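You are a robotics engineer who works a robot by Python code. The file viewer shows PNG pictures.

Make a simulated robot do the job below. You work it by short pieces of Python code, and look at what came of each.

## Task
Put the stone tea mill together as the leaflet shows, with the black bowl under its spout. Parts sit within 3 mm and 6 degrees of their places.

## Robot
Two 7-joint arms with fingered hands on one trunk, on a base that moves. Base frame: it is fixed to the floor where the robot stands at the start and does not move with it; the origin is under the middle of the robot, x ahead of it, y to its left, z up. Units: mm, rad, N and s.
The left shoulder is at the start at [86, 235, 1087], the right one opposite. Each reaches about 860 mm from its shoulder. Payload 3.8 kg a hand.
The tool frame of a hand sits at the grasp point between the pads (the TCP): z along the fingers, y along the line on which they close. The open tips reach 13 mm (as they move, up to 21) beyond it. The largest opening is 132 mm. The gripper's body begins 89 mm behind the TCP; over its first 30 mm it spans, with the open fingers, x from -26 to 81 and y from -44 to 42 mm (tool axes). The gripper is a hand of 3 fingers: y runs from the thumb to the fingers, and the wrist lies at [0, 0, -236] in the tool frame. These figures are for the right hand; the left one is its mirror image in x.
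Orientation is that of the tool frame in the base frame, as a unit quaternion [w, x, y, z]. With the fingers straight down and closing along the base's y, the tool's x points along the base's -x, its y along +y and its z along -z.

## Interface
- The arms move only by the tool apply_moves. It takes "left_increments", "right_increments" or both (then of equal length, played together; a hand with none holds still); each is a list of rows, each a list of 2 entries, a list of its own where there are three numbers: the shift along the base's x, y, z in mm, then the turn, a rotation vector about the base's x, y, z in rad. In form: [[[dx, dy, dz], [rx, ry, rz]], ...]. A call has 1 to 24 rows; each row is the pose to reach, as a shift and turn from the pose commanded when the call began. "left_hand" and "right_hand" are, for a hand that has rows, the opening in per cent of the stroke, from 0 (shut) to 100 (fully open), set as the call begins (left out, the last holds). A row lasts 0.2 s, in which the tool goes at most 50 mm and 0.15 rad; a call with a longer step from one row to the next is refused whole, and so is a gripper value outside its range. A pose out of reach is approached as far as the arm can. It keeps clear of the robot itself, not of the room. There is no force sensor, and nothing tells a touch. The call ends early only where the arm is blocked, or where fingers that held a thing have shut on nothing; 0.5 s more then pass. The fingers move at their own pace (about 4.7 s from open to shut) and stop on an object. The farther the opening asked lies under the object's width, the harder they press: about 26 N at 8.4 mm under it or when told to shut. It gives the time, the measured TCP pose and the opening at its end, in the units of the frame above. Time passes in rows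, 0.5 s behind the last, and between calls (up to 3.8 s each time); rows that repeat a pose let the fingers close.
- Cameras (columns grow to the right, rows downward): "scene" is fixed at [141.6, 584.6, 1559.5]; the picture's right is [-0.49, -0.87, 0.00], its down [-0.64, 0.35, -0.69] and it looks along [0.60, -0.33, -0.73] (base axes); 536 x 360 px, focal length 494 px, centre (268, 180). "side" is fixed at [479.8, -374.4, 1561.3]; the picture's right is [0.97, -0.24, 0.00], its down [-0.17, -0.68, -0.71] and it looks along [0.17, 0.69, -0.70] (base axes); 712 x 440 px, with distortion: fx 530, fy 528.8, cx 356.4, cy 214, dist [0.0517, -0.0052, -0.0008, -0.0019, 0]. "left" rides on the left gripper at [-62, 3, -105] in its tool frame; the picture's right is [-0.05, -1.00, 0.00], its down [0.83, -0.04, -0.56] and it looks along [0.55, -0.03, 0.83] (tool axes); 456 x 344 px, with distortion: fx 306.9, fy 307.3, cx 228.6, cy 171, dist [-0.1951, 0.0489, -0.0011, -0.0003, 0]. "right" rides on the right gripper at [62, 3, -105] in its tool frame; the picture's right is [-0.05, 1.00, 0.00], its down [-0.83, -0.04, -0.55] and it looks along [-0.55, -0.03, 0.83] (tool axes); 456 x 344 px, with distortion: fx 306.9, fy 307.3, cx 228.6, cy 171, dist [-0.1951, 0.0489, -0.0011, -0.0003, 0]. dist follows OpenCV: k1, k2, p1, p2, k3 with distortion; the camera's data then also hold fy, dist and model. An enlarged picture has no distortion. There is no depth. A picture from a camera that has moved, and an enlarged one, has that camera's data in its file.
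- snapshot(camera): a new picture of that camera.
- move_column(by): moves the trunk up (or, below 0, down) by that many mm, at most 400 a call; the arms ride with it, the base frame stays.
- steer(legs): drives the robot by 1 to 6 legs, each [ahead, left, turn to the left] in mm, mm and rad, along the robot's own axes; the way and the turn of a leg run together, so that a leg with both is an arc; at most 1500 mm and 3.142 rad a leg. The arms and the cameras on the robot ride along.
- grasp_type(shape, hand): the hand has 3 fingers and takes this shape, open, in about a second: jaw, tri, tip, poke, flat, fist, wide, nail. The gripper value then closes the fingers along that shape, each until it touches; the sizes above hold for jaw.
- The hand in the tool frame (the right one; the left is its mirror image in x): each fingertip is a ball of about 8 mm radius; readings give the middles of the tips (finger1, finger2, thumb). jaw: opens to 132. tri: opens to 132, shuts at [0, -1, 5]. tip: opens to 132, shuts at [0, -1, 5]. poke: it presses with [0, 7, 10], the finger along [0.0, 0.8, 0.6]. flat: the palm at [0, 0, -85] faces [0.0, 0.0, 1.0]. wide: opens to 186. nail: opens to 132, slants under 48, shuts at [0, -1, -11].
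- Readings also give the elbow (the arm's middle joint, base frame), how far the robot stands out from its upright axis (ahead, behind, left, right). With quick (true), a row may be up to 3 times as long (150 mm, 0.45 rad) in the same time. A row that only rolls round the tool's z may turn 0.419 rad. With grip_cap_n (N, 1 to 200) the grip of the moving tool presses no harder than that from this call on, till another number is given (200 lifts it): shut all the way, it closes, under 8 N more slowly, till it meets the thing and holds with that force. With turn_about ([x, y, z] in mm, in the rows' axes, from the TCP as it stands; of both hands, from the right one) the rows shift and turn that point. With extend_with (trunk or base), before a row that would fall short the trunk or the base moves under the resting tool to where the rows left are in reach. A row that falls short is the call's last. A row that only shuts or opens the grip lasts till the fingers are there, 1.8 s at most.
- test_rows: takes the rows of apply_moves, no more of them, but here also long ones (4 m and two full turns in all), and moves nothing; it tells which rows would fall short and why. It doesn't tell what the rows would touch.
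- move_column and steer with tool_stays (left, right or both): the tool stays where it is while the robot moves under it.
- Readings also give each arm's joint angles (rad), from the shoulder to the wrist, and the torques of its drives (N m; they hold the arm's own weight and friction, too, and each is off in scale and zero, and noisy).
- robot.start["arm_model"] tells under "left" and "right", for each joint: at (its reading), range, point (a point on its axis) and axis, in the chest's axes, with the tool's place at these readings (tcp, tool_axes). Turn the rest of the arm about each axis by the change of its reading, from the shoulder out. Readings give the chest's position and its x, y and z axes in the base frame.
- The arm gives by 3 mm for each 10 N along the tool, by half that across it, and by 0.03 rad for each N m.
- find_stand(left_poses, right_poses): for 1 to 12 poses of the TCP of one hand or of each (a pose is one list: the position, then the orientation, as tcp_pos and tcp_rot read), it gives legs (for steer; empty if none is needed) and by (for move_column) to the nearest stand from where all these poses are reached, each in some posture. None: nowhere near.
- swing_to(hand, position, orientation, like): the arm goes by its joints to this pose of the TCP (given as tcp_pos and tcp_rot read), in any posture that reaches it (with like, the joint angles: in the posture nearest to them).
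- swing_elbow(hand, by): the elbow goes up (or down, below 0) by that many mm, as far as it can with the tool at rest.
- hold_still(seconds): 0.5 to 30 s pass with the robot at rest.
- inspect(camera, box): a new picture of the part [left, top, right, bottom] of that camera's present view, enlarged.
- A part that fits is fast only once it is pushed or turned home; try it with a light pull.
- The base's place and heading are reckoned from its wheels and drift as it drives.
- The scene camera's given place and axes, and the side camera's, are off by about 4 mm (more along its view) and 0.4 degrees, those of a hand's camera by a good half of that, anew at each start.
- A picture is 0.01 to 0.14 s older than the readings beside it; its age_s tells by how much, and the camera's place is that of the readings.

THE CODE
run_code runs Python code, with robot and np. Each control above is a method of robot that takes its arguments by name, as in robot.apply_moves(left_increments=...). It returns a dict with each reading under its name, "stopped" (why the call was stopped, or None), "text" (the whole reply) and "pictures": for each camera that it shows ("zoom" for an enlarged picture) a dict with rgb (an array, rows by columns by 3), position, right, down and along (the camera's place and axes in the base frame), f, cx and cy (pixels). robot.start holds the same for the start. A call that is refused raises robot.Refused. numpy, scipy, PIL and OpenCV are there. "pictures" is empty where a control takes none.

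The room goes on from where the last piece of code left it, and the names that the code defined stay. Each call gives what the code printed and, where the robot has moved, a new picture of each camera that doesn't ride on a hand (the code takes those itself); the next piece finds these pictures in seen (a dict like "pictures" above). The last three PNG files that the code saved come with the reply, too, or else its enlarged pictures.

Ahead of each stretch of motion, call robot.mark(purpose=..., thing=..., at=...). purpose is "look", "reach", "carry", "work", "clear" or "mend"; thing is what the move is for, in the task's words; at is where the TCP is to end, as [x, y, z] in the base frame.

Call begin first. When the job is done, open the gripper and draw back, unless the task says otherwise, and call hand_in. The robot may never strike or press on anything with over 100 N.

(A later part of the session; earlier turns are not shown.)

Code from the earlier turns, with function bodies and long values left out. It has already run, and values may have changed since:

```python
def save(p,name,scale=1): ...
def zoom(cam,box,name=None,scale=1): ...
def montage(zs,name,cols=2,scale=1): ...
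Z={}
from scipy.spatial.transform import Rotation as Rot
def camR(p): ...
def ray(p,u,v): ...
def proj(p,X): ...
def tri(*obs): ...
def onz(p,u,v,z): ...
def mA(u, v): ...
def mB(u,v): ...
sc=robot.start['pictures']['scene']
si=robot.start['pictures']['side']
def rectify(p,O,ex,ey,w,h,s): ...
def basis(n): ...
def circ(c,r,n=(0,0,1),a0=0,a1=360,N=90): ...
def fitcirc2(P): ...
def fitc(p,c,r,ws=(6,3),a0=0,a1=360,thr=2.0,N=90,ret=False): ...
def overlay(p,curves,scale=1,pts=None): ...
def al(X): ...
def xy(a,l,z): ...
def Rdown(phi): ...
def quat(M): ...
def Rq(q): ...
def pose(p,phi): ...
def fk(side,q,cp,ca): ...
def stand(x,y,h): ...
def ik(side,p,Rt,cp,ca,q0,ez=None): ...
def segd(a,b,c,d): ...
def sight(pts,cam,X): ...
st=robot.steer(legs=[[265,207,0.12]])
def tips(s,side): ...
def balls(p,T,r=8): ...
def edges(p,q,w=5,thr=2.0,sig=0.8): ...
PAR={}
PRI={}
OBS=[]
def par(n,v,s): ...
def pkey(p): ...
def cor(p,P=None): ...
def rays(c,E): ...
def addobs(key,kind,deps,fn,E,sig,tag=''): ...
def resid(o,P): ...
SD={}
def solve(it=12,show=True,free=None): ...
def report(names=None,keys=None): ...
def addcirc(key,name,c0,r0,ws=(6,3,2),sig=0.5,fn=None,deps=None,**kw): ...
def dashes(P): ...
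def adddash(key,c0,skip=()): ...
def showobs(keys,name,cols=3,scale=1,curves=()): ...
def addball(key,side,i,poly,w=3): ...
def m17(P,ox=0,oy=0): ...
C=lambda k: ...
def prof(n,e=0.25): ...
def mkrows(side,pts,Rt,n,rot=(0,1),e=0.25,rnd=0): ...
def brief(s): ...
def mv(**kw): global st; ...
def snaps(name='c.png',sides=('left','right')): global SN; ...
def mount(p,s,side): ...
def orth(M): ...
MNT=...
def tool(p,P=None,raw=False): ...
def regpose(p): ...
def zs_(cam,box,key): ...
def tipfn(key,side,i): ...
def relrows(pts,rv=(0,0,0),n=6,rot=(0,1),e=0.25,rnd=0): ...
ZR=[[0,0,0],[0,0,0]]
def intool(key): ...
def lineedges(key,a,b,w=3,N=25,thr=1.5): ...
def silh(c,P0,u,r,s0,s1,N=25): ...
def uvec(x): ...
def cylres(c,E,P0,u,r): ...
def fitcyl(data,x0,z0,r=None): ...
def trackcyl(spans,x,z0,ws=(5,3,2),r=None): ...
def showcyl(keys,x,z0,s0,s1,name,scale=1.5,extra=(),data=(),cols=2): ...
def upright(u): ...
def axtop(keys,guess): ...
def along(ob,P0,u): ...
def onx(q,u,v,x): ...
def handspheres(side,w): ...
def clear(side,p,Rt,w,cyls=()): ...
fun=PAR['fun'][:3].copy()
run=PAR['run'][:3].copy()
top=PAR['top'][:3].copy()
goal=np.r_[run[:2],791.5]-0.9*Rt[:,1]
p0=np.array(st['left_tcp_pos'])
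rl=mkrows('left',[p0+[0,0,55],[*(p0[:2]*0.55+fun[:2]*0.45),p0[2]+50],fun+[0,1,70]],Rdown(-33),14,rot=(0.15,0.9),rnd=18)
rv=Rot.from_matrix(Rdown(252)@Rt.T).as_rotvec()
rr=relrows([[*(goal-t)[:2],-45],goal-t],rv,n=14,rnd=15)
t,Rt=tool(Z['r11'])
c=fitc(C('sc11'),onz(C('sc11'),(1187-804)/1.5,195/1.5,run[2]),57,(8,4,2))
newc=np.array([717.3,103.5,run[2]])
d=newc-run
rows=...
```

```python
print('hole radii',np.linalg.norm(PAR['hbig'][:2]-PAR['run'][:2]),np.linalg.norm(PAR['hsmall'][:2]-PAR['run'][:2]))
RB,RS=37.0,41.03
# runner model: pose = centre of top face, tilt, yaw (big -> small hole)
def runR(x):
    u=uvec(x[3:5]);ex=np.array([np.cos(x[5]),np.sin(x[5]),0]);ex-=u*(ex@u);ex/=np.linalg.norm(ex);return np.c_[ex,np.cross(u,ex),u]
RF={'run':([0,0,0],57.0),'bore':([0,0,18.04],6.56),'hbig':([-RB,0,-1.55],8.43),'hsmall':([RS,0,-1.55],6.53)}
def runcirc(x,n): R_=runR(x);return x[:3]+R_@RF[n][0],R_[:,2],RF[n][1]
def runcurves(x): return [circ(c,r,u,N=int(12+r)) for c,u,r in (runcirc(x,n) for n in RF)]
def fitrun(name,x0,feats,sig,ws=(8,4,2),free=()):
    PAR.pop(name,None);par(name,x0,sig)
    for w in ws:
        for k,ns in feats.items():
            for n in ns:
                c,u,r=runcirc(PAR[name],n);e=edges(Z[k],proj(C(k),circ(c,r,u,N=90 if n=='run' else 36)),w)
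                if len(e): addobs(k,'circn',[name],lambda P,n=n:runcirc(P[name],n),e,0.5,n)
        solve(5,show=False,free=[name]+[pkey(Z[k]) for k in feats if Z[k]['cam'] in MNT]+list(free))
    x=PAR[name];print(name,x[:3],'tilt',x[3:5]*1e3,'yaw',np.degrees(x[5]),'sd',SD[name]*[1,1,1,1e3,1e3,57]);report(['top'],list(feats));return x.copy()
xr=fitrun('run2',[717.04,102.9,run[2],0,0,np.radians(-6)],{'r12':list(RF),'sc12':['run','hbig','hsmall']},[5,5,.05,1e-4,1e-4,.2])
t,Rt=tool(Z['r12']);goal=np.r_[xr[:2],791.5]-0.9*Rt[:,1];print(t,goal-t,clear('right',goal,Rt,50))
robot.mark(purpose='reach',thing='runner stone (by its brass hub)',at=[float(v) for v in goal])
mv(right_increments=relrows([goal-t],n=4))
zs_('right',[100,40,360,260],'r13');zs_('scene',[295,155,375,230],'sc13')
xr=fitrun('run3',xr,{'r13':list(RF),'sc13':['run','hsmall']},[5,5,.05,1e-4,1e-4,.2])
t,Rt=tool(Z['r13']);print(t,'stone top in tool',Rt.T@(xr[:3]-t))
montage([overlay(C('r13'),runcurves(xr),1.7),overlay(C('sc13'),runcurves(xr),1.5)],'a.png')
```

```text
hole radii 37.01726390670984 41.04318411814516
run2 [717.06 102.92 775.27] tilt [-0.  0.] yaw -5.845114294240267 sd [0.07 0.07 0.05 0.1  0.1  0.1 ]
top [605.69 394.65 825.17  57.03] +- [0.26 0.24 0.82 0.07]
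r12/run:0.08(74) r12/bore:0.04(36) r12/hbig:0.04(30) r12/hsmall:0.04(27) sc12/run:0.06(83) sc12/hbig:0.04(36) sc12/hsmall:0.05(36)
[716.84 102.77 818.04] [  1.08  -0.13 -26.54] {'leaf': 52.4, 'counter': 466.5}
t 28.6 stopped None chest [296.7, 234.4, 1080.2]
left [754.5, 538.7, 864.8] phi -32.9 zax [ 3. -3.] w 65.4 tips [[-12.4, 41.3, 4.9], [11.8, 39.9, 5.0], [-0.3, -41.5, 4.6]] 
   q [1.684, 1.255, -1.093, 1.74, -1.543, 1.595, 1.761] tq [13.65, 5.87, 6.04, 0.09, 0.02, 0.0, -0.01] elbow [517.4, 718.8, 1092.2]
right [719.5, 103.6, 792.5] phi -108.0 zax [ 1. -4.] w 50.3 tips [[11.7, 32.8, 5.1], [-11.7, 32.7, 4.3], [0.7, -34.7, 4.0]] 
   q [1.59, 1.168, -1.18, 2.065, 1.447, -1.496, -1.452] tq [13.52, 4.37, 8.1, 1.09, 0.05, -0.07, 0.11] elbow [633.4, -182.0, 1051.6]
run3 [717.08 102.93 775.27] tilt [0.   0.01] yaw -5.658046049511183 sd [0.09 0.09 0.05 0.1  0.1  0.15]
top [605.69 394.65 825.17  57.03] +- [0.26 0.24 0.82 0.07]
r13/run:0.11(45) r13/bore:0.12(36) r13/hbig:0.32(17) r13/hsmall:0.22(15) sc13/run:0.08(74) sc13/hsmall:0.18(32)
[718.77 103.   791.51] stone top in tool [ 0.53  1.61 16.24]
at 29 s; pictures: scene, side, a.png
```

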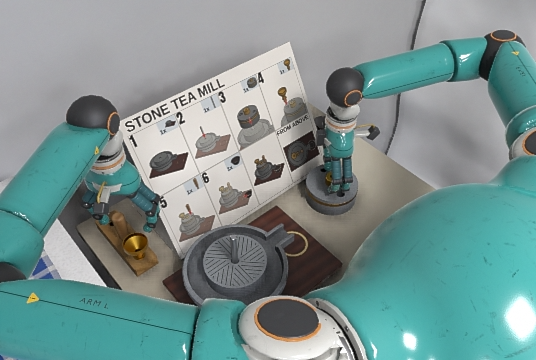

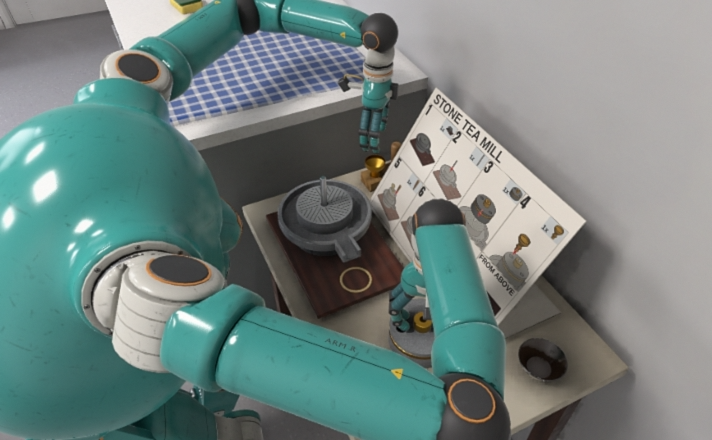

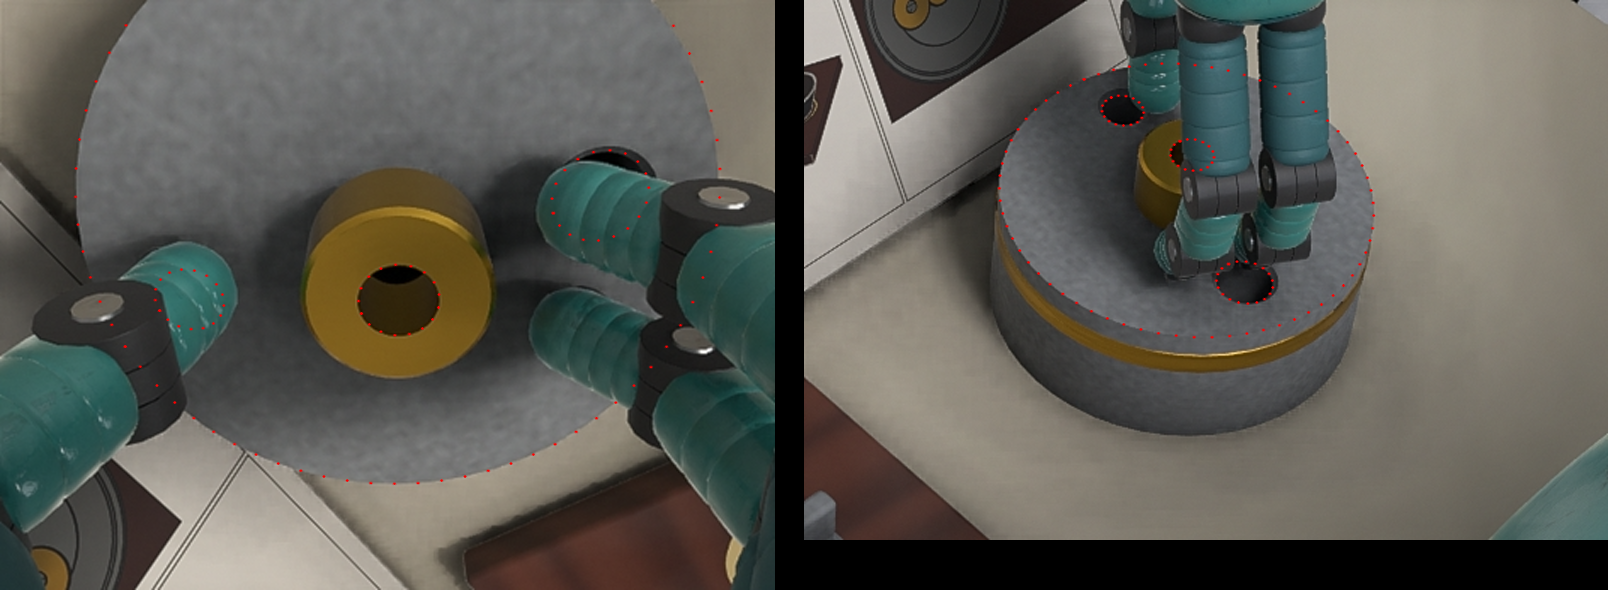

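```python
mv(right_increments=[ZR],right_hand=0,grip_cap_n=200)
zs_('right',[100,40,360,260],'r14');zs_('scene',[295,155,375,230],'sc14')
xr=fitrun('run4',xr,{'r14':['run','bore'],'sc14':['run','hsmall','hbig']},[5,5,.05,1e-4,1e-4,.2])
t,Rt=tool(Z['r14']);print(t,'stone top in tool',Rt.T@(xr[:3]-t))
robot.mark(purpose='carry',thing='runner stone',at=[606,394,886])
mv(right_increments=relrows([[0,0,14]],n=4))
zs_('right',[100,40,360,260],'r15');zs_('scene',[295,150,375,225],'sc15')
t,Rt=tool(Z['r15'])
x0=xr.copy();x0[:3]=t+Rt@[0.5,1.2,17]
xr=fitrun('run5',x0,{'r15':['run','bore'],'sc15':['run','hsmall','hbig']},[5,5,5,.1,.1,.2],ws=(10,6,4,2))
t,Rt=tool(Z['r15']);print(t,'stone top in tool',Rt.T@(xr[:3]-t))
montage([overlay(C('r14'),[],1.7),overlay(C('r15'),runcurves(xr),1.7),overlay(C('sc15'),runcurves(xr),1.5)],'a.png')
```

```text
t 30.5 stopped None chest [296.8, 234.4, 1080.2]
left [754.6, 538.7, 864.7] phi -32.9 zax [ 3. -3.] w 65.4 tips [[-12.4, 41.3, 4.9], [11.8, 39.9, 5.0], [-0.3, -41.5, 4.6]] 
   q [1.684, 1.255, -1.093, 1.74, -1.543, 1.595, 1.761] tq [13.83, 5.7, 6.01, -0.1, 0.02, 0.03, -0.04] elbow [519.1, 724.1, 1088.8]
right [718.4, 104.5, 790.5] phi -108.1 zax [-0. -3.] w 25.3 tips [[12.2, 19.0, 5.0], [-12.1, 19.4, 5.1], [0.6, -19.9, 3.5]] 
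   q [1.588, 1.166, -1.18, 2.065, 1.447, -1.494, -1.452] tq [14.32, 4.89, 9.39, 0.67, 0.32, -0.13, 0.04] elbow [633.4, -182.0, 1051.6]
run4 [717.08 102.96 775.28] tilt [-0.    0.01] yaw -5.785082361815998 sd [0.07 0.07 0.05 0.1  0.1  0.13]
top [605.69 394.65 825.17  57.03] +- [0.26 0.24 0.82 0.07]
r14/run:0.07(56) r14/bore:0.05(36) sc14/run:0.08(77) sc14/hsmall:0.17(36) sc14/hbig:0.05(36)
[718.36 102.96 791.27] stone top in tool [ 0.35  1.22 15.99]
t 31.8 stopped None chest [297.3, 234.3, 1080.2]
left [755.0, 538.7, 864.8] phi -32.9 zax [ 3. -3.] w 65.4 tips [[-12.4, 41.3, 4.9], [11.8, 39.9, 5.0], [-0.3, -41.5, 4.6]] 
   q [1.684, 1.257, -1.093, 1.74, -1.543, 1.595, 1.761] tq [13.28, 5.58, 5.79, -0.05, 0.0, 0.0, -0.05] elbow [518.6, 724.0, 1091.3]
right [718.3, 104.2, 806.5] phi -108.1 zax [ 1. -2.] w 24.9 tips [[12.2, 19.0, 5.0], [-12.1, 19.4, 5.1], [0.6, -19.9, 3.5]] 
   q [1.611, 1.176, -1.162, 2.075, 1.477, -1.518, -1.447] tq [19.03, 5.93, 13.54, 0.76, 0.25, -0.08, 0.07] elbow [632.4, -182.3, 1064.5]
run5 [717.09 103.76 789.56] tilt [-22.1    0.27] yaw -5.624861429632833 sd [0.29 0.24 0.38 1.89 2.18 0.16]
top [605.69 394.65 825.17  57.03] +- [0.26 0.24 0.82 0.07]
r15/run:0.08(53) r15/bore:0.03(36) sc15/run:0.07(70) sc15/hsmall:0.13(36) sc15/hbig:0.05(35)
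[718.15 103.77 806.58] stone top in tool [ 0.3   1.03 17.01]
at 32 s; pictures: scene, side, a.png
```

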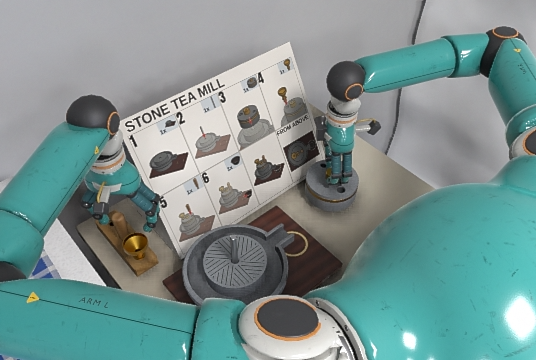

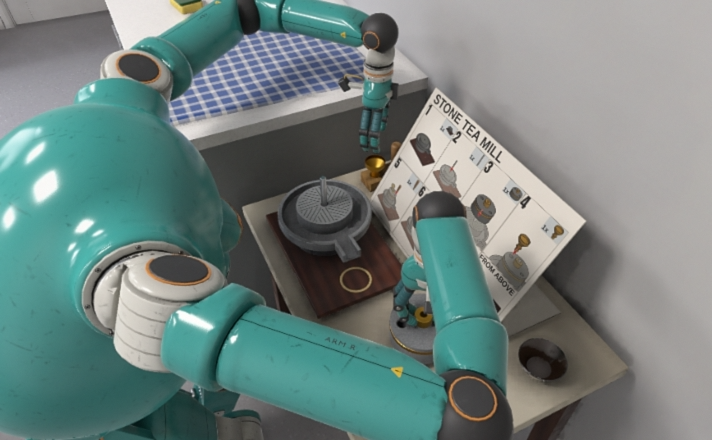

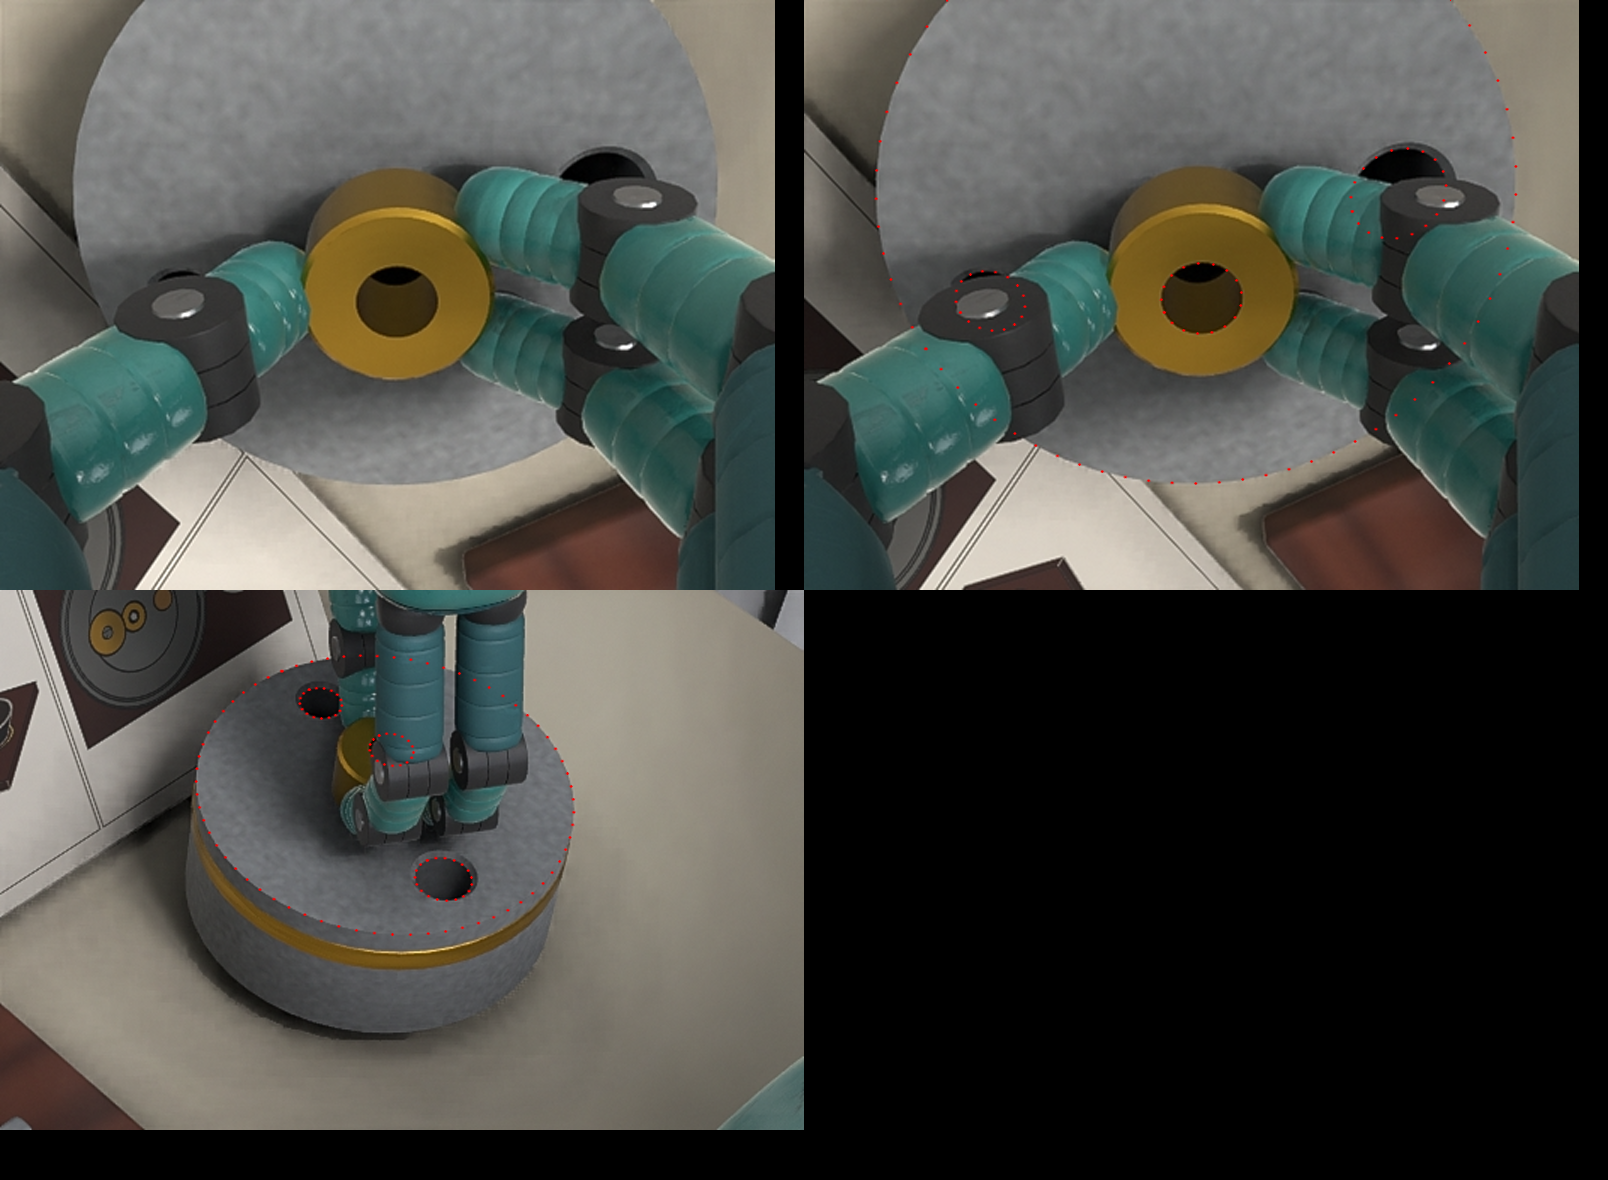

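```python
ring=PAR['ring'][:3].copy();yawT=np.arctan2(ring[1]-top[1],ring[0]-top[0]);print(np.degrees(yawT))
def grip_rel(key,x):
    t,Rt=tool(Z[key]);return Rt.T@(x[:3]-t),Rt.T@runR(x)
def predrun(key,g):
    t,Rt=tool(Z[key]);M=Rt@g[1];return np.r_[t+Rt@g[0],M[:2,2]/M[2,2],np.arctan2(M[1,0],M[0,0])]
G=grip_rel('r15',xr)
def boxat(cam,X,w,h):
    q=proj(cor(sc if cam=='scene' else si),X)[0];return [q[0]-w/2,q[1]-h/2,q[0]+w/2,q[1]+h/2]
mv(right_increments=relrows([[-10,20,45]],[0,0,-0.15],n=5))
zs_('right',[100,40,360,260],'r16');x0=predrun('r16',G);zs_('scene',boxat('scene',x0[:3]-[0,0,10],80,75),'sc16')
xr=fitrun('run6',x0,{'r16':['run','bore'],'sc16':['run','hsmall','hbig']},[5,5,5,.1,.1,.2],ws=(8,4,2))
G=grip_rel('r16',xr);print(G[0],G[1][:,2]*1e3)
for k in ['r14','r15','r16']: print(fitc(intool(k),[0.3,1,-1.5],6.56,(4,2),N=40))
montage([overlay(C('r16'),runcurves(xr),1.7),overlay(C('sc16'),runcurves(xr),1.5)],'a.png')
```

```text
-78.30560802925105
t 33.2 stopped None chest [295.8, 233.3, 1081.8]
left [754.7, 539.7, 863.6] phi -32.9 zax [ 1. -2.] w 65.4 tips [[-12.4, 41.3, 4.9], [11.8, 39.9, 5.0], [-0.3, -41.5, 4.6]] 
   q [1.684, 1.255, -1.093, 1.74, -1.543, 1.595, 1.761] tq [14.11, 5.8, 6.08, -0.05, 0.03, 0.03, -0.01] elbow [519.5, 724.1, 1088.2]
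right [710.2, 123.4, 850.8] phi -116.6 zax [-2. -4.] w 24.9 tips [[12.2, 19.0, 5.0], [-12.1, 19.4, 5.1], [0.6, -19.9, 3.5]] 
   q [1.705, 1.147, -1.122, 2.093, 1.571, -1.599, -1.234] tq [20.07, 5.93, 13.63, 0.26, 0.24, -0.04, 0.04] elbow [644.0, -165.5, 1077.9]
run6 [708.65 123.56 832.8 ] tilt [-23.32  -5.9 ] yaw -13.908403529768918 sd [0.29 0.24 0.38 1.81 2.05 0.16]
top [605.69 394.65 825.17  57.03] +- [0.26 0.24 0.82 0.07]
r16/run:0.05(53) r16/bore:0.04(36) sc16/run:0.08(73) sc16/hsmall:0.22(32) sc16/hbig:0.06(35)
[ 0.11  1.11 17.14] [  20.27   18.79 -999.62]
(array([ 0.05,  1.25, -1.5 ]), np.float64(6.65), np.float64(0.02), 40)
(array([ 0.74,  1.42, -1.5 ]), np.float64(6.59), np.float64(0.03), 40)
(array([ 0.8 ,  1.41, -1.5 ]), np.float64(6.6), np.float64(0.02), 40)
at 33 s; pictures: scene, side, a.png
```

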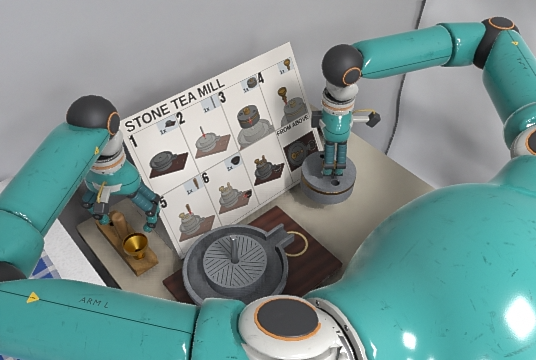

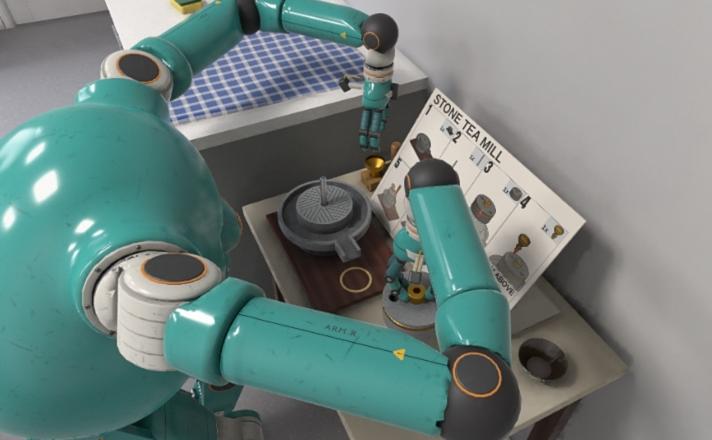

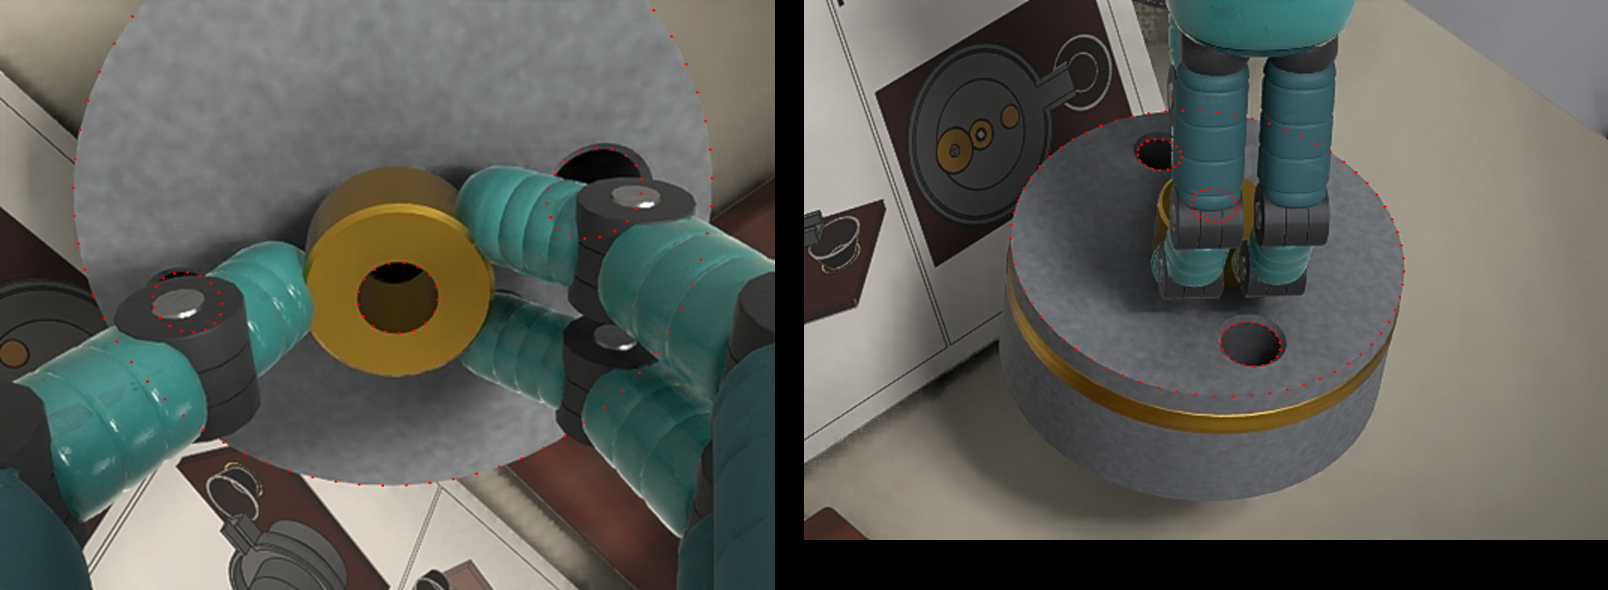

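```python
t,Rt=tool(Z['r16'])
xT=np.r_[top[:2],top[2]+70+8+45,0,0,yawT];RtT=runR(xT)@G[1].T;tT=xT[:3]-RtT@G[0]
rv=Rot.from_matrix(RtT@Rt.T).as_rotvec();D=tT-t;print(tT,rv)
rows=relrows([[D[0]*.5,D[1]*.5,D[2]+10],[D[0]*.9,D[1]*.9,D[2]+8],D],rv,n=17,rnd=30,e=0.3)
print(np.array([r[0]+r[1] for r in rows])+np.r_[t,0,0,0])
tr=robot.test_rows(right_increments=rows);print(tr['text'])
if tr['text'].startswith('every row'):
    mv(right_increments=rows)
    zs_('right',[100,40,360,260],'r17');x0=predrun('r17',G);zs_('scene',boxat('scene',x0[:3]-[0,0,45],100,110),'sc17');zs_('side',boxat('side',x0[:3]-[0,0,55],100,115),'si17')
    montage([overlay(C('r17'),runcurves(x0),1.5),overlay(C('sc17'),runcurves(x0),1.5),overlay(C('si17'),runcurves(x0),1.2)],'a.png')
```

```text
[606.12 393.21 965.28] [ 0.01  0.02 -1.12]
[[708.33 126.87 853.33   0.     0.    -0.02]
 [705.55 134.14 860.07   0.     0.    -0.05]
 [701.37 145.01 870.17   0.     0.    -0.1 ]
 [695.81 159.5  883.63   0.     0.    -0.17]
 [688.86 177.61 900.44   0.     0.01  -0.26]
 [681.79 196.04 917.55   0.     0.01  -0.34]
 [674.72 214.47 934.66   0.     0.01  -0.43]
 [667.64 232.9  951.77   0.     0.01  -0.52]
 [660.21 252.26 966.13   0.     0.01  -0.61]
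 [651.88 273.96 973.59   0.     0.01  -0.69]
 [642.71 297.87 974.54   0.01   0.02  -0.78]
 [633.35 322.26 974.09   0.01   0.02  -0.87]
 [624.17 346.18 973.4    0.01   0.02  -0.95]
 [616.89 365.13 971.35   0.01   0.02  -1.02]
 [611.46 379.29 969.38   0.01   0.02  -1.07]
 [607.9  388.55 966.66   0.01   0.02  -1.11]
 [606.12 393.21 965.28   0.01   0.02  -1.12]]
every row is in reach
right fingertips at the last pose, as now bent (base frame): [[593.0, 413.0, 961.0], [617.0, 413.0, 961.0], [605.0, 374.0, 963.0]]
t 37.8 stopped None chest [297.3, 233.4, 1080.3]
left [754.4, 539.7, 863.8] phi -32.9 zax [-1. -4.] w 65.4 tips [[-12.4, 41.3, 4.9], [11.8, 39.9, 5.0], [-0.3, -41.5, 4.6]] 
   q [1.714, 1.264, -1.124, 1.742, -1.525, 1.585, 1.761] tq [13.39, 5.14, 6.0, 0.09, 0.03, 0.02, -0.01] elbow [518.4, 724.8, 1092.2]
right [605.9, 394.3, 966.0] phi 179.0 zax [-18.  14.] w 25.0 tips [[12.2, 19.0, 5.0], [-12.1, 19.4, 5.1], [0.6, -19.9, 3.5]] 
   q [2.234, 0.394, -1.18, 1.644, 1.798, -1.669, 0.325] tq [21.29, 5.58, 14.83, -0.66, 0.29, 0.04, 0.09] elbow [669.4, 101.8, 1158.5]
at 38 s; pictures: scene, side, a.png
```

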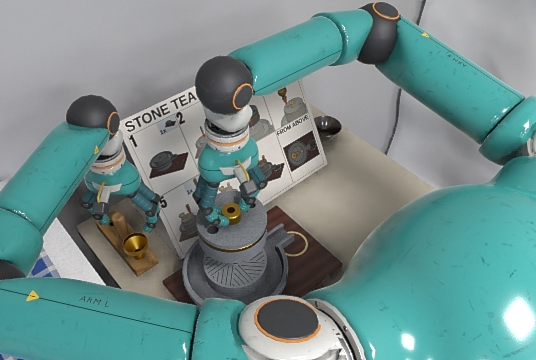

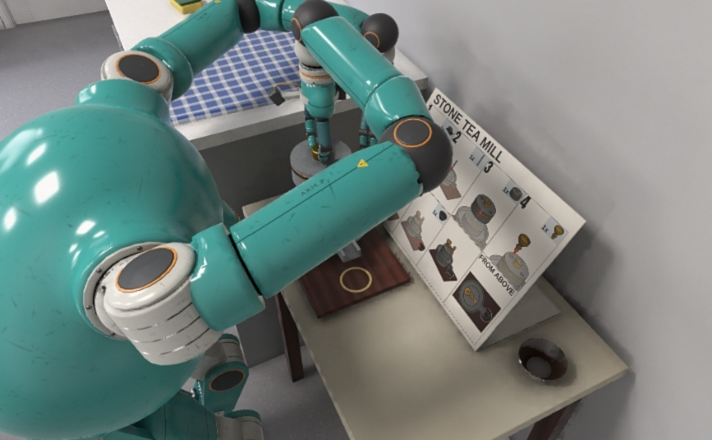

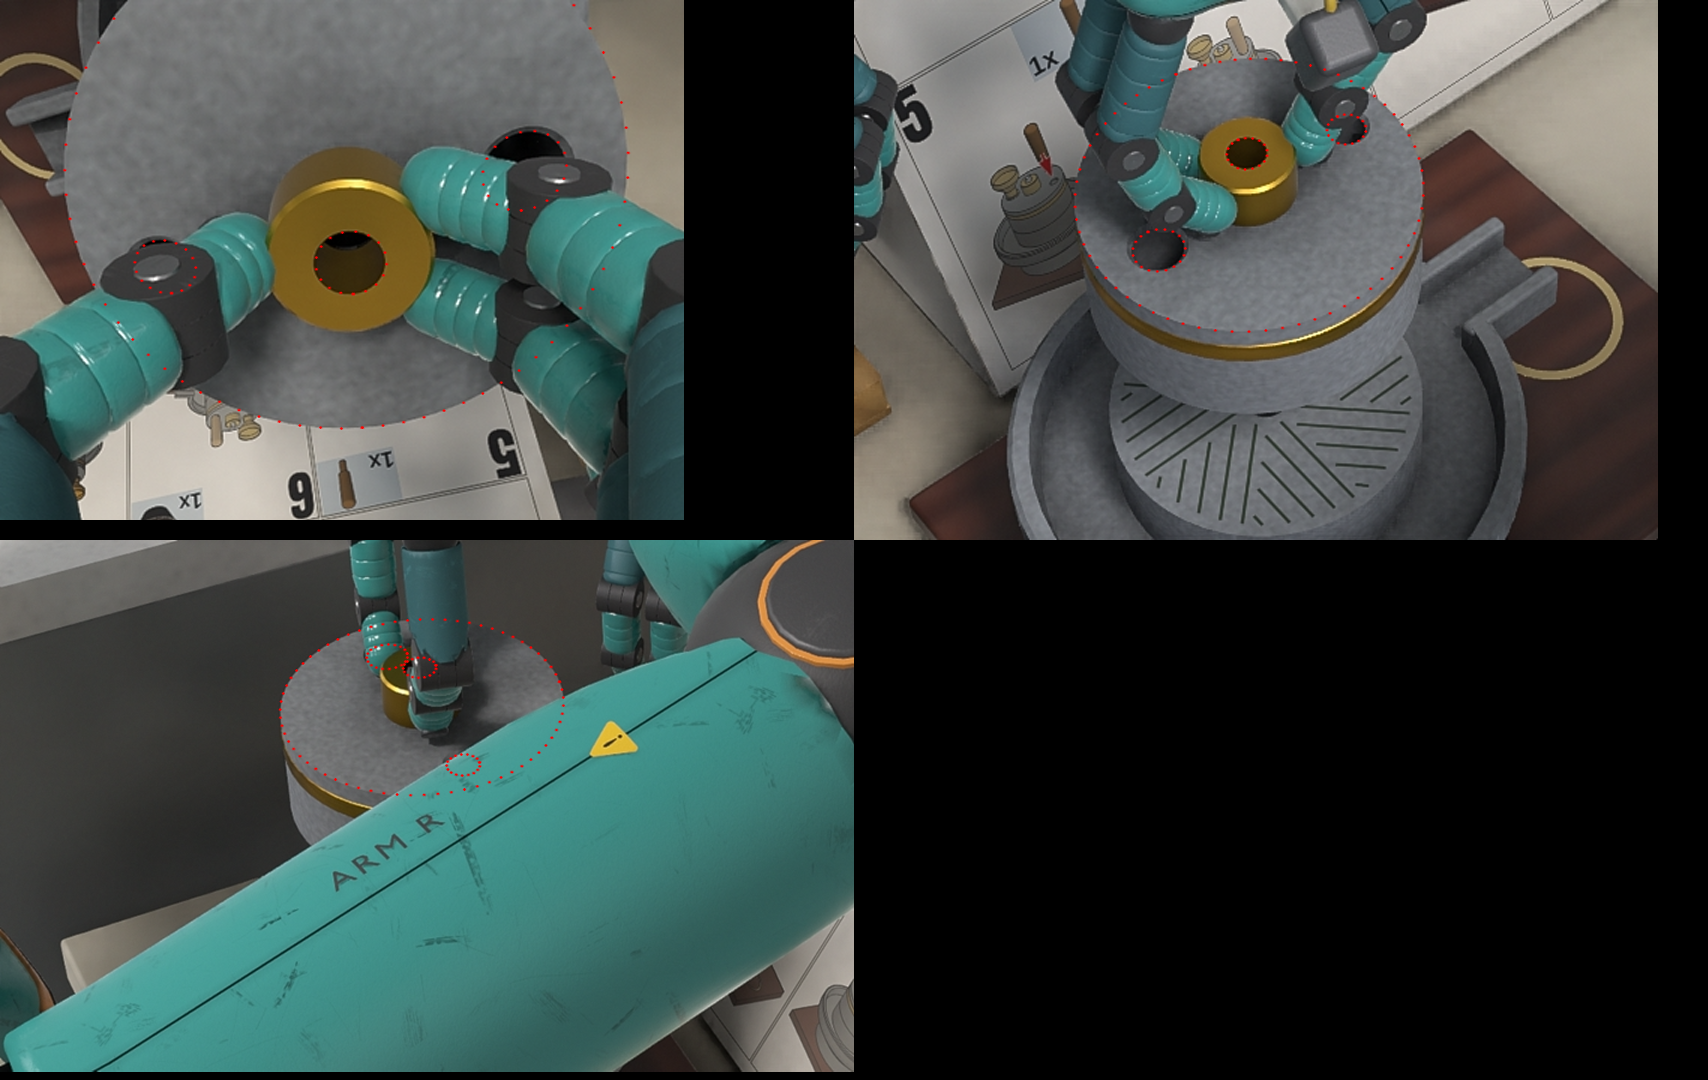

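```python
zs_('scene',boxat('scene',x0[:3]-[0,0,5],80,66),'sc17b');zs_('side',boxat('side',x0[:3]-[0,0,5],80,60),'si17b')
xr=fitrun('run7',x0,{'r17':['run','bore'],'sc17b':['run','bore','hbig'],'si17b':['run']},[5,5,5,.1,.1,.2],ws=(8,4,2))
G=grip_rel('r17',xr);print(G[0],G[1][:,2]*1e3)
print('base',fitc(C('sc17'),top,57,(4,2),a0=70,a1=260),fitc(C('sc17'),ring,31.1,(2,1.5),a0=170,a1=340),top,ring)
bot=xr[:3]-45*runR(xr)[:,2];print('bottom centre',bot,bot-top-[0,0,70])
print('axle top earlier',fitc(C('sc11b'),top+[0,0,70],4.5,(3,2),N=40))
montage([overlay(C('sc17b'),runcurves(xr),1.5),overlay(C('si17b'),runcurves(xr),1.2)],'a.png')
```

```text
run7 [605.27 395.48 948.58] tilt [-1.51 -0.49] yaw -78.65968412509375 sd [0.07 0.06 0.09 1.56 1.63 0.24]
top [605.69 394.65 825.17  57.03] +- [0.26 0.24 0.82 0.07]
r17/run:0.05(53) r17/bore:0.05(36) sc17b/run:0.07(77) sc17b/bore:0.07(36) sc17b/hbig:0.11(32) si17b/run:0.14(55)
[ 0.04  0.83 17.31] [  20.11   14.36 -999.69]
base (array([605.8 , 394.68, 825.17]), np.float64(57.08), np.float64(0.04), 78) (array([635.2 , 252.6 , 745.47]), np.float64(31.15), np.float64(0.04), 90) [605.69 394.65 825.17] [635.1  252.53 745.47]
bottom centre [605.34 395.5  903.58] [-0.35  0.86  8.41]
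axle top earlier (array([605.93, 394.94, 895.17]), np.float64(4.53), np.float64(0.06), 37)
at 38 s; pictures: a.png
```

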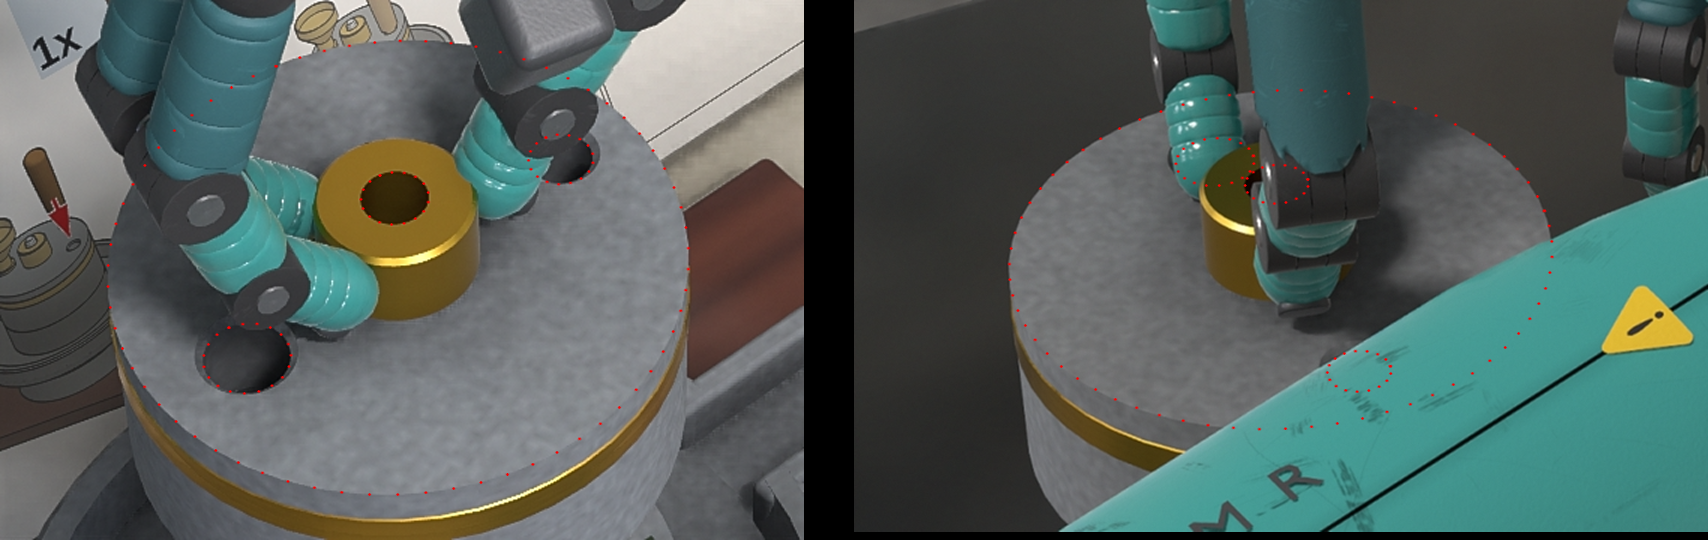

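```python
def runlook(n,feats=('run','bore','hbig')):
    global xr,G
    zs_('right',[100,40,360,260],'r'+n);x0=predrun('r'+n,G);zs_('scene',boxat('scene',x0[:3]-[0,0,15],85,80),'sc'+n)
    xr=fitrun('run'+n,x0,{'r'+n:['run','bore'],'sc'+n:list(feats)},[5,5,5,.1,.1,.2],ws=(8,4,2));G=grip_rel('r'+n,xr);print(G[0],G[1][:,2]*1e3)
    montage([overlay(C('r'+n),runcurves(xr),1.5),overlay(C('sc'+n),runcurves(xr),1.5)],'a.png')
mv(right_increments=[[[0.4,-0.7,z],[0,0,0.005]] for z in (-3,-7,-11,-15,-19)])
runlook('18')
```

```text
t 39.3 stopped None chest [297.3, 233.5, 1080.3]
left [754.4, 539.7, 863.8] phi -32.9 zax [-1. -4.] w 65.4 tips [[-12.4, 41.3, 4.9], [11.8, 39.9, 5.0], [-0.3, -41.5, 4.6]] 
   q [1.714, 1.264, -1.124, 1.742, -1.525, 1.585, 1.761] tq [13.88, 5.62, 5.96, -0.21, -0.02, 0.01, -0.02] elbow [518.4, 724.8, 1092.2]
right [605.5, 395.1, 947.3] phi 179.0 zax [-18.  14.] w 25.0 tips [[12.2, 19.0, 5.0], [-12.1, 19.4, 5.1], [0.6, -19.9, 3.5]] 
   q [2.203, 0.387, -1.201, 1.663, 1.766, -1.646, 0.333] tq [21.27, 5.56, 14.69, -0.68, 0.23, 0.02, 0.04] elbow [675.4, 102.4, 1152.1]
run18 [604.72 395.78 930.19] tilt [ 0.31 -0.36] yaw -78.41655230686787 sd [0.3  0.14 0.4  2.21 2.68 0.27]
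top [605.69 394.65 825.17  57.03] +- [0.26 0.24 0.82 0.07]
r18/run:0.04(53) r18/bore:0.05(36) sc18/run:0.08(70) sc18/bore:0.03(36) sc18/hbig:0.13(30)
[ 0.1   0.85 17.2 ] [  18.23   13.76 -999.74]
at 39 s; pictures: scene, side, a.png
```

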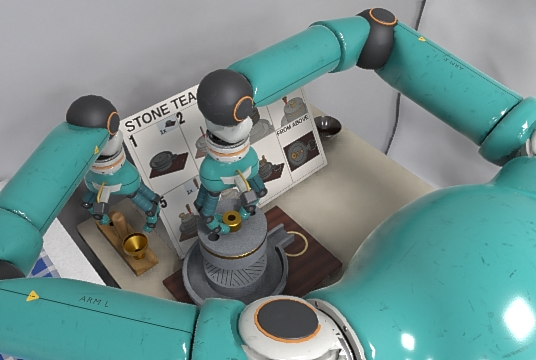

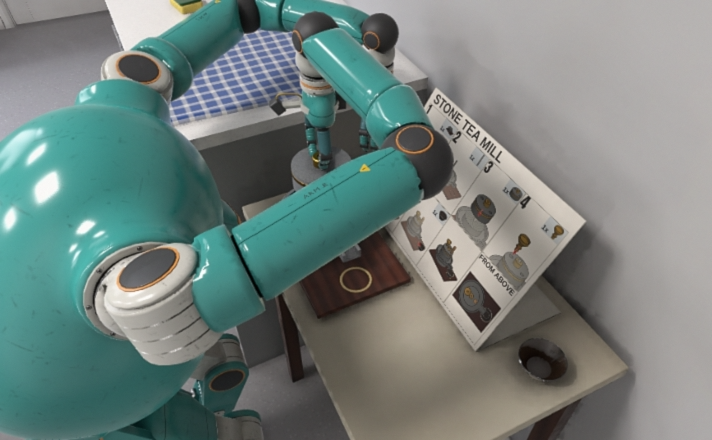

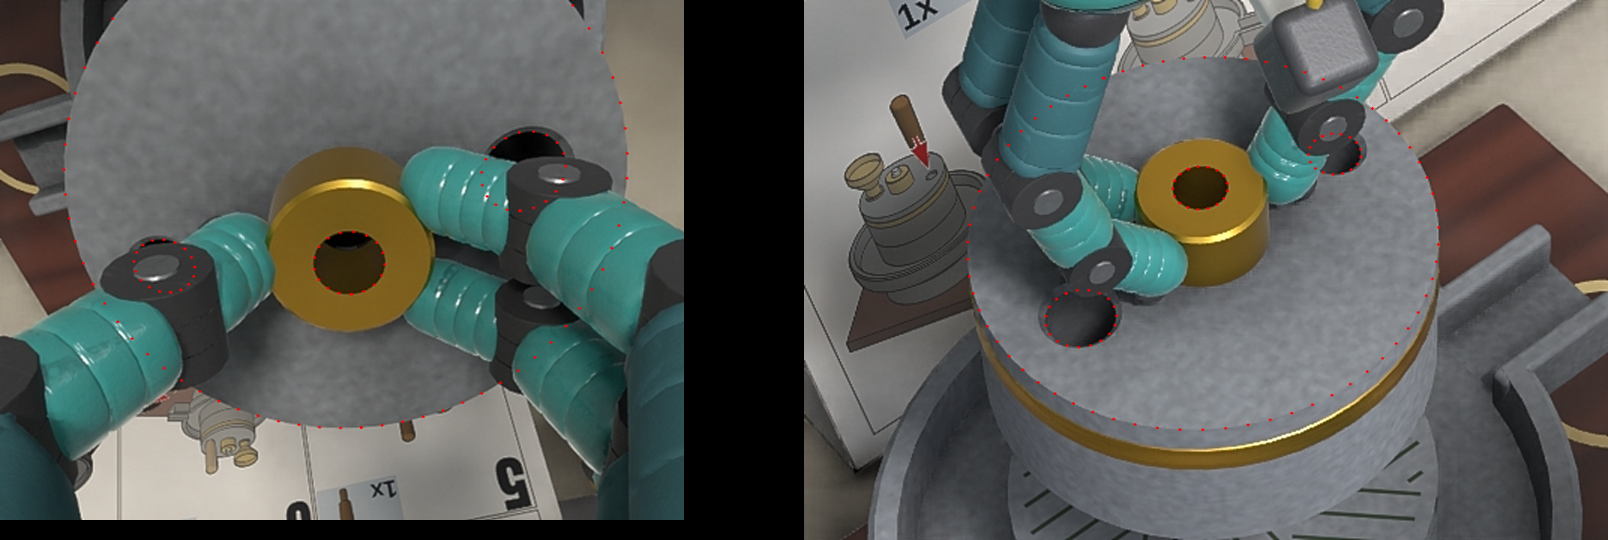

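```python
mv(right_increments=[[[0.7,-0.9,z],[0,0,0]] for z in (-4,-10,-18,-26,-34,-42,-49,-55,-59,-61.5)])
runlook('19')
```

```text
t 41.5 stopped None chest [296.4, 232.9, 1080.3]
left [754.3, 539.5, 864.1] phi -32.9 zax [ 1. -2.] w 65.4 tips [[-12.4, 41.3, 4.9], [11.8, 39.9, 5.0], [-0.3, -41.5, 4.6]] 
   q [1.709, 1.262, -1.126, 1.74, -1.529, 1.581, 1.761] tq [13.15, 5.19, 5.97, -0.22, 0.0, -0.01, -0.04] elbow [519.3, 723.7, 1094.9]
right [605.4, 392.7, 887.8] phi 179.0 zax [-18.  16.] w 25.0 tips [[12.2, 19.0, 5.0], [-12.1, 19.4, 5.1], [0.6, -19.9, 3.5]] 
   q [2.108, 0.374, -1.283, 1.703, 1.667, -1.562, 0.346] tq [18.72, 3.79, 12.03, -0.42, -0.19, 0.16, 0.07] elbow [678.8, 99.5, 1116.5]
run19 [605.74 394.03 871.14] tilt [-0.3   0.76] yaw -78.44313898170104 sd [0.29 0.13 0.42 2.33 2.81 0.26]
top [605.69 394.65 825.17  57.03] +- [0.26 0.24 0.82 0.07]
r19/run:0.08(55) r19/bore:0.06(26) sc19/run:0.07(75) sc19/bore:0.07(28) sc19/hbig:0.18(30)
[ 0.22  0.81 16.75] [  18.3    17.53 -999.68]
at 42 s; pictures: scene, side, a.png
```

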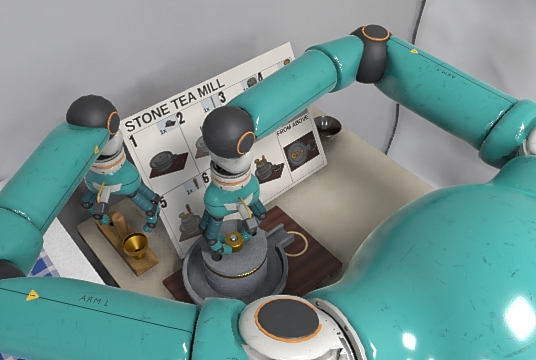

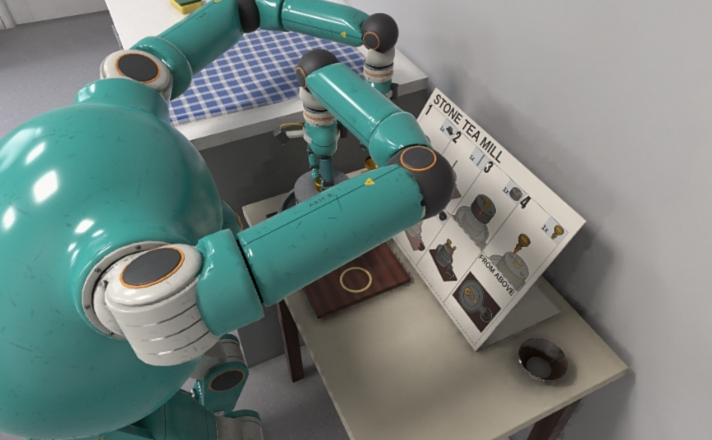

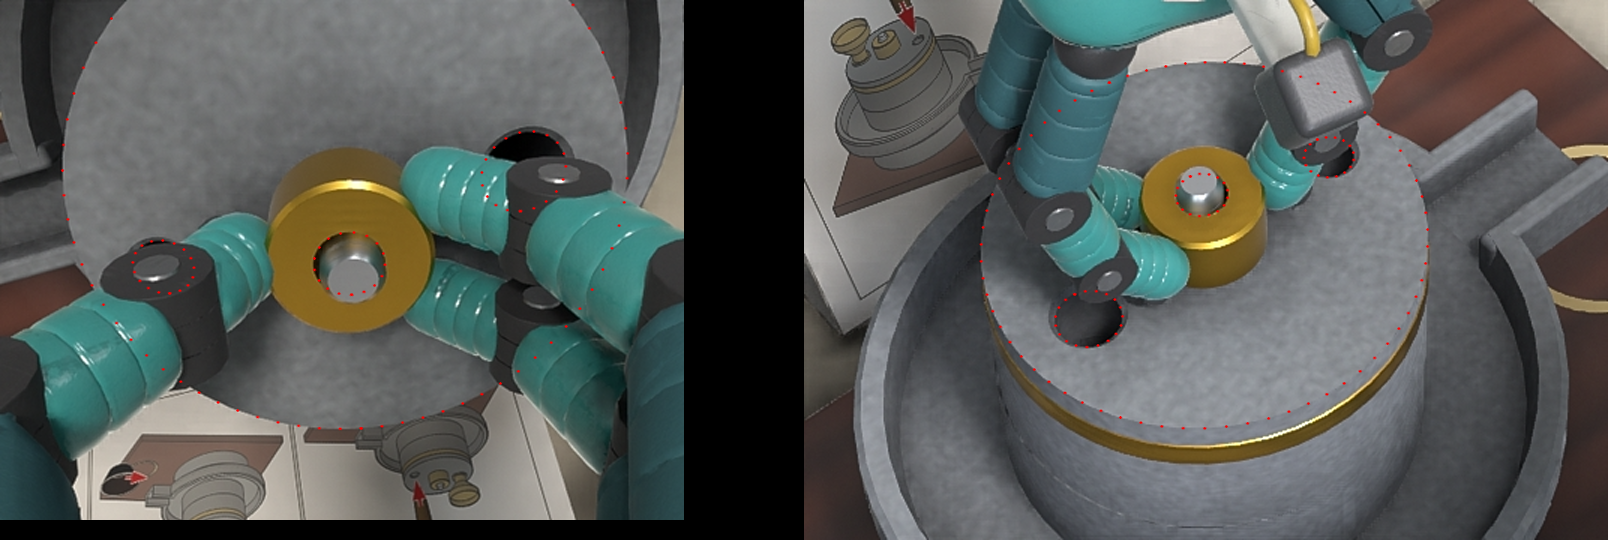

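```python
robot.mark(purpose='clear',thing='runner stone',at=[606,393,930])
mv(right_increments=[ZR],right_hand=36)
zs_('side',[505,328,580,392],'si20b');zs_('scene',[300,103,355,150],'sc20b');zs_('left',[160,35,295,150],'l20');zs_('side',[345,135,415,195],'si20f');zs_('scene',[105,205,165,270],'sc20f')
for z in [757,762]:
    print(z,[fitc(C(k),onz(C(k),*uv,z),39,(10,4,2),**kw) for k,uv,kw in [('si_bowl',mB(410,790),{}),('r_bowl',mB(1125,762),{}),('sc_bowl',mA(1170,795),dict(a0=140,a1=360))]])
montage([overlay(C(k),[],1.3) for k in ['si20b','sc20b','l20','sc20f']],'a.png')
```

```text
t 43.0 stopped None chest [296.1, 232.8, 1080.3]
left [754.5, 539.7, 864.5] phi -32.9 zax [ 1. -2.] w 65.4 tips [[-12.4, 41.3, 4.9], [11.8, 39.9, 5.0], [-0.3, -41.5, 4.6]] 
   q [1.709, 1.262, -1.126, 1.74, -1.529, 1.581, 1.761] tq [14.04, 5.96, 6.0, -0.09, 0.0, 0.01, -0.03] elbow [519.3, 723.7, 1094.9]
right [605.8, 392.4, 886.5] phi 179.0 zax [-18.  16.] w 51.0 tips [[12.0, 30.9, 4.5], [-11.8, 29.6, 5.7], [-0.1, -36.8, 3.8]] 
   q [2.105, 0.374, -1.286, 1.705, 1.663, -1.56, 0.347] tq [16.66, 3.47, 8.87, 0.05, 0.22, -0.01, 0.05] elbow [678.1, 97.0, 1116.7]
757 [(array([898.01,   2.89, 757.  ]), np.float64(39.24), np.float64(0.12), 77), (array([901.62,  -0.03, 757.  ]), np.float64(40.42), np.float64(0.07), 85), (array([899.78,  -3.91, 757.  ]), np.float64(38.87), np.float64(0.06), 81)]
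762 [(array([895.42,   0.55, 762.  ]), np.float64(38.99), np.float64(0.12), 77), (array([893.6 ,   0.53, 762.  ]), np.float64(39.88), np.float64(0.07), 85), (array([895.12,  -0.26, 762.  ]), np.float64(38.63), np.float64(0.06), 81)]
at 43 s; pictures: scene, side, a.png
```

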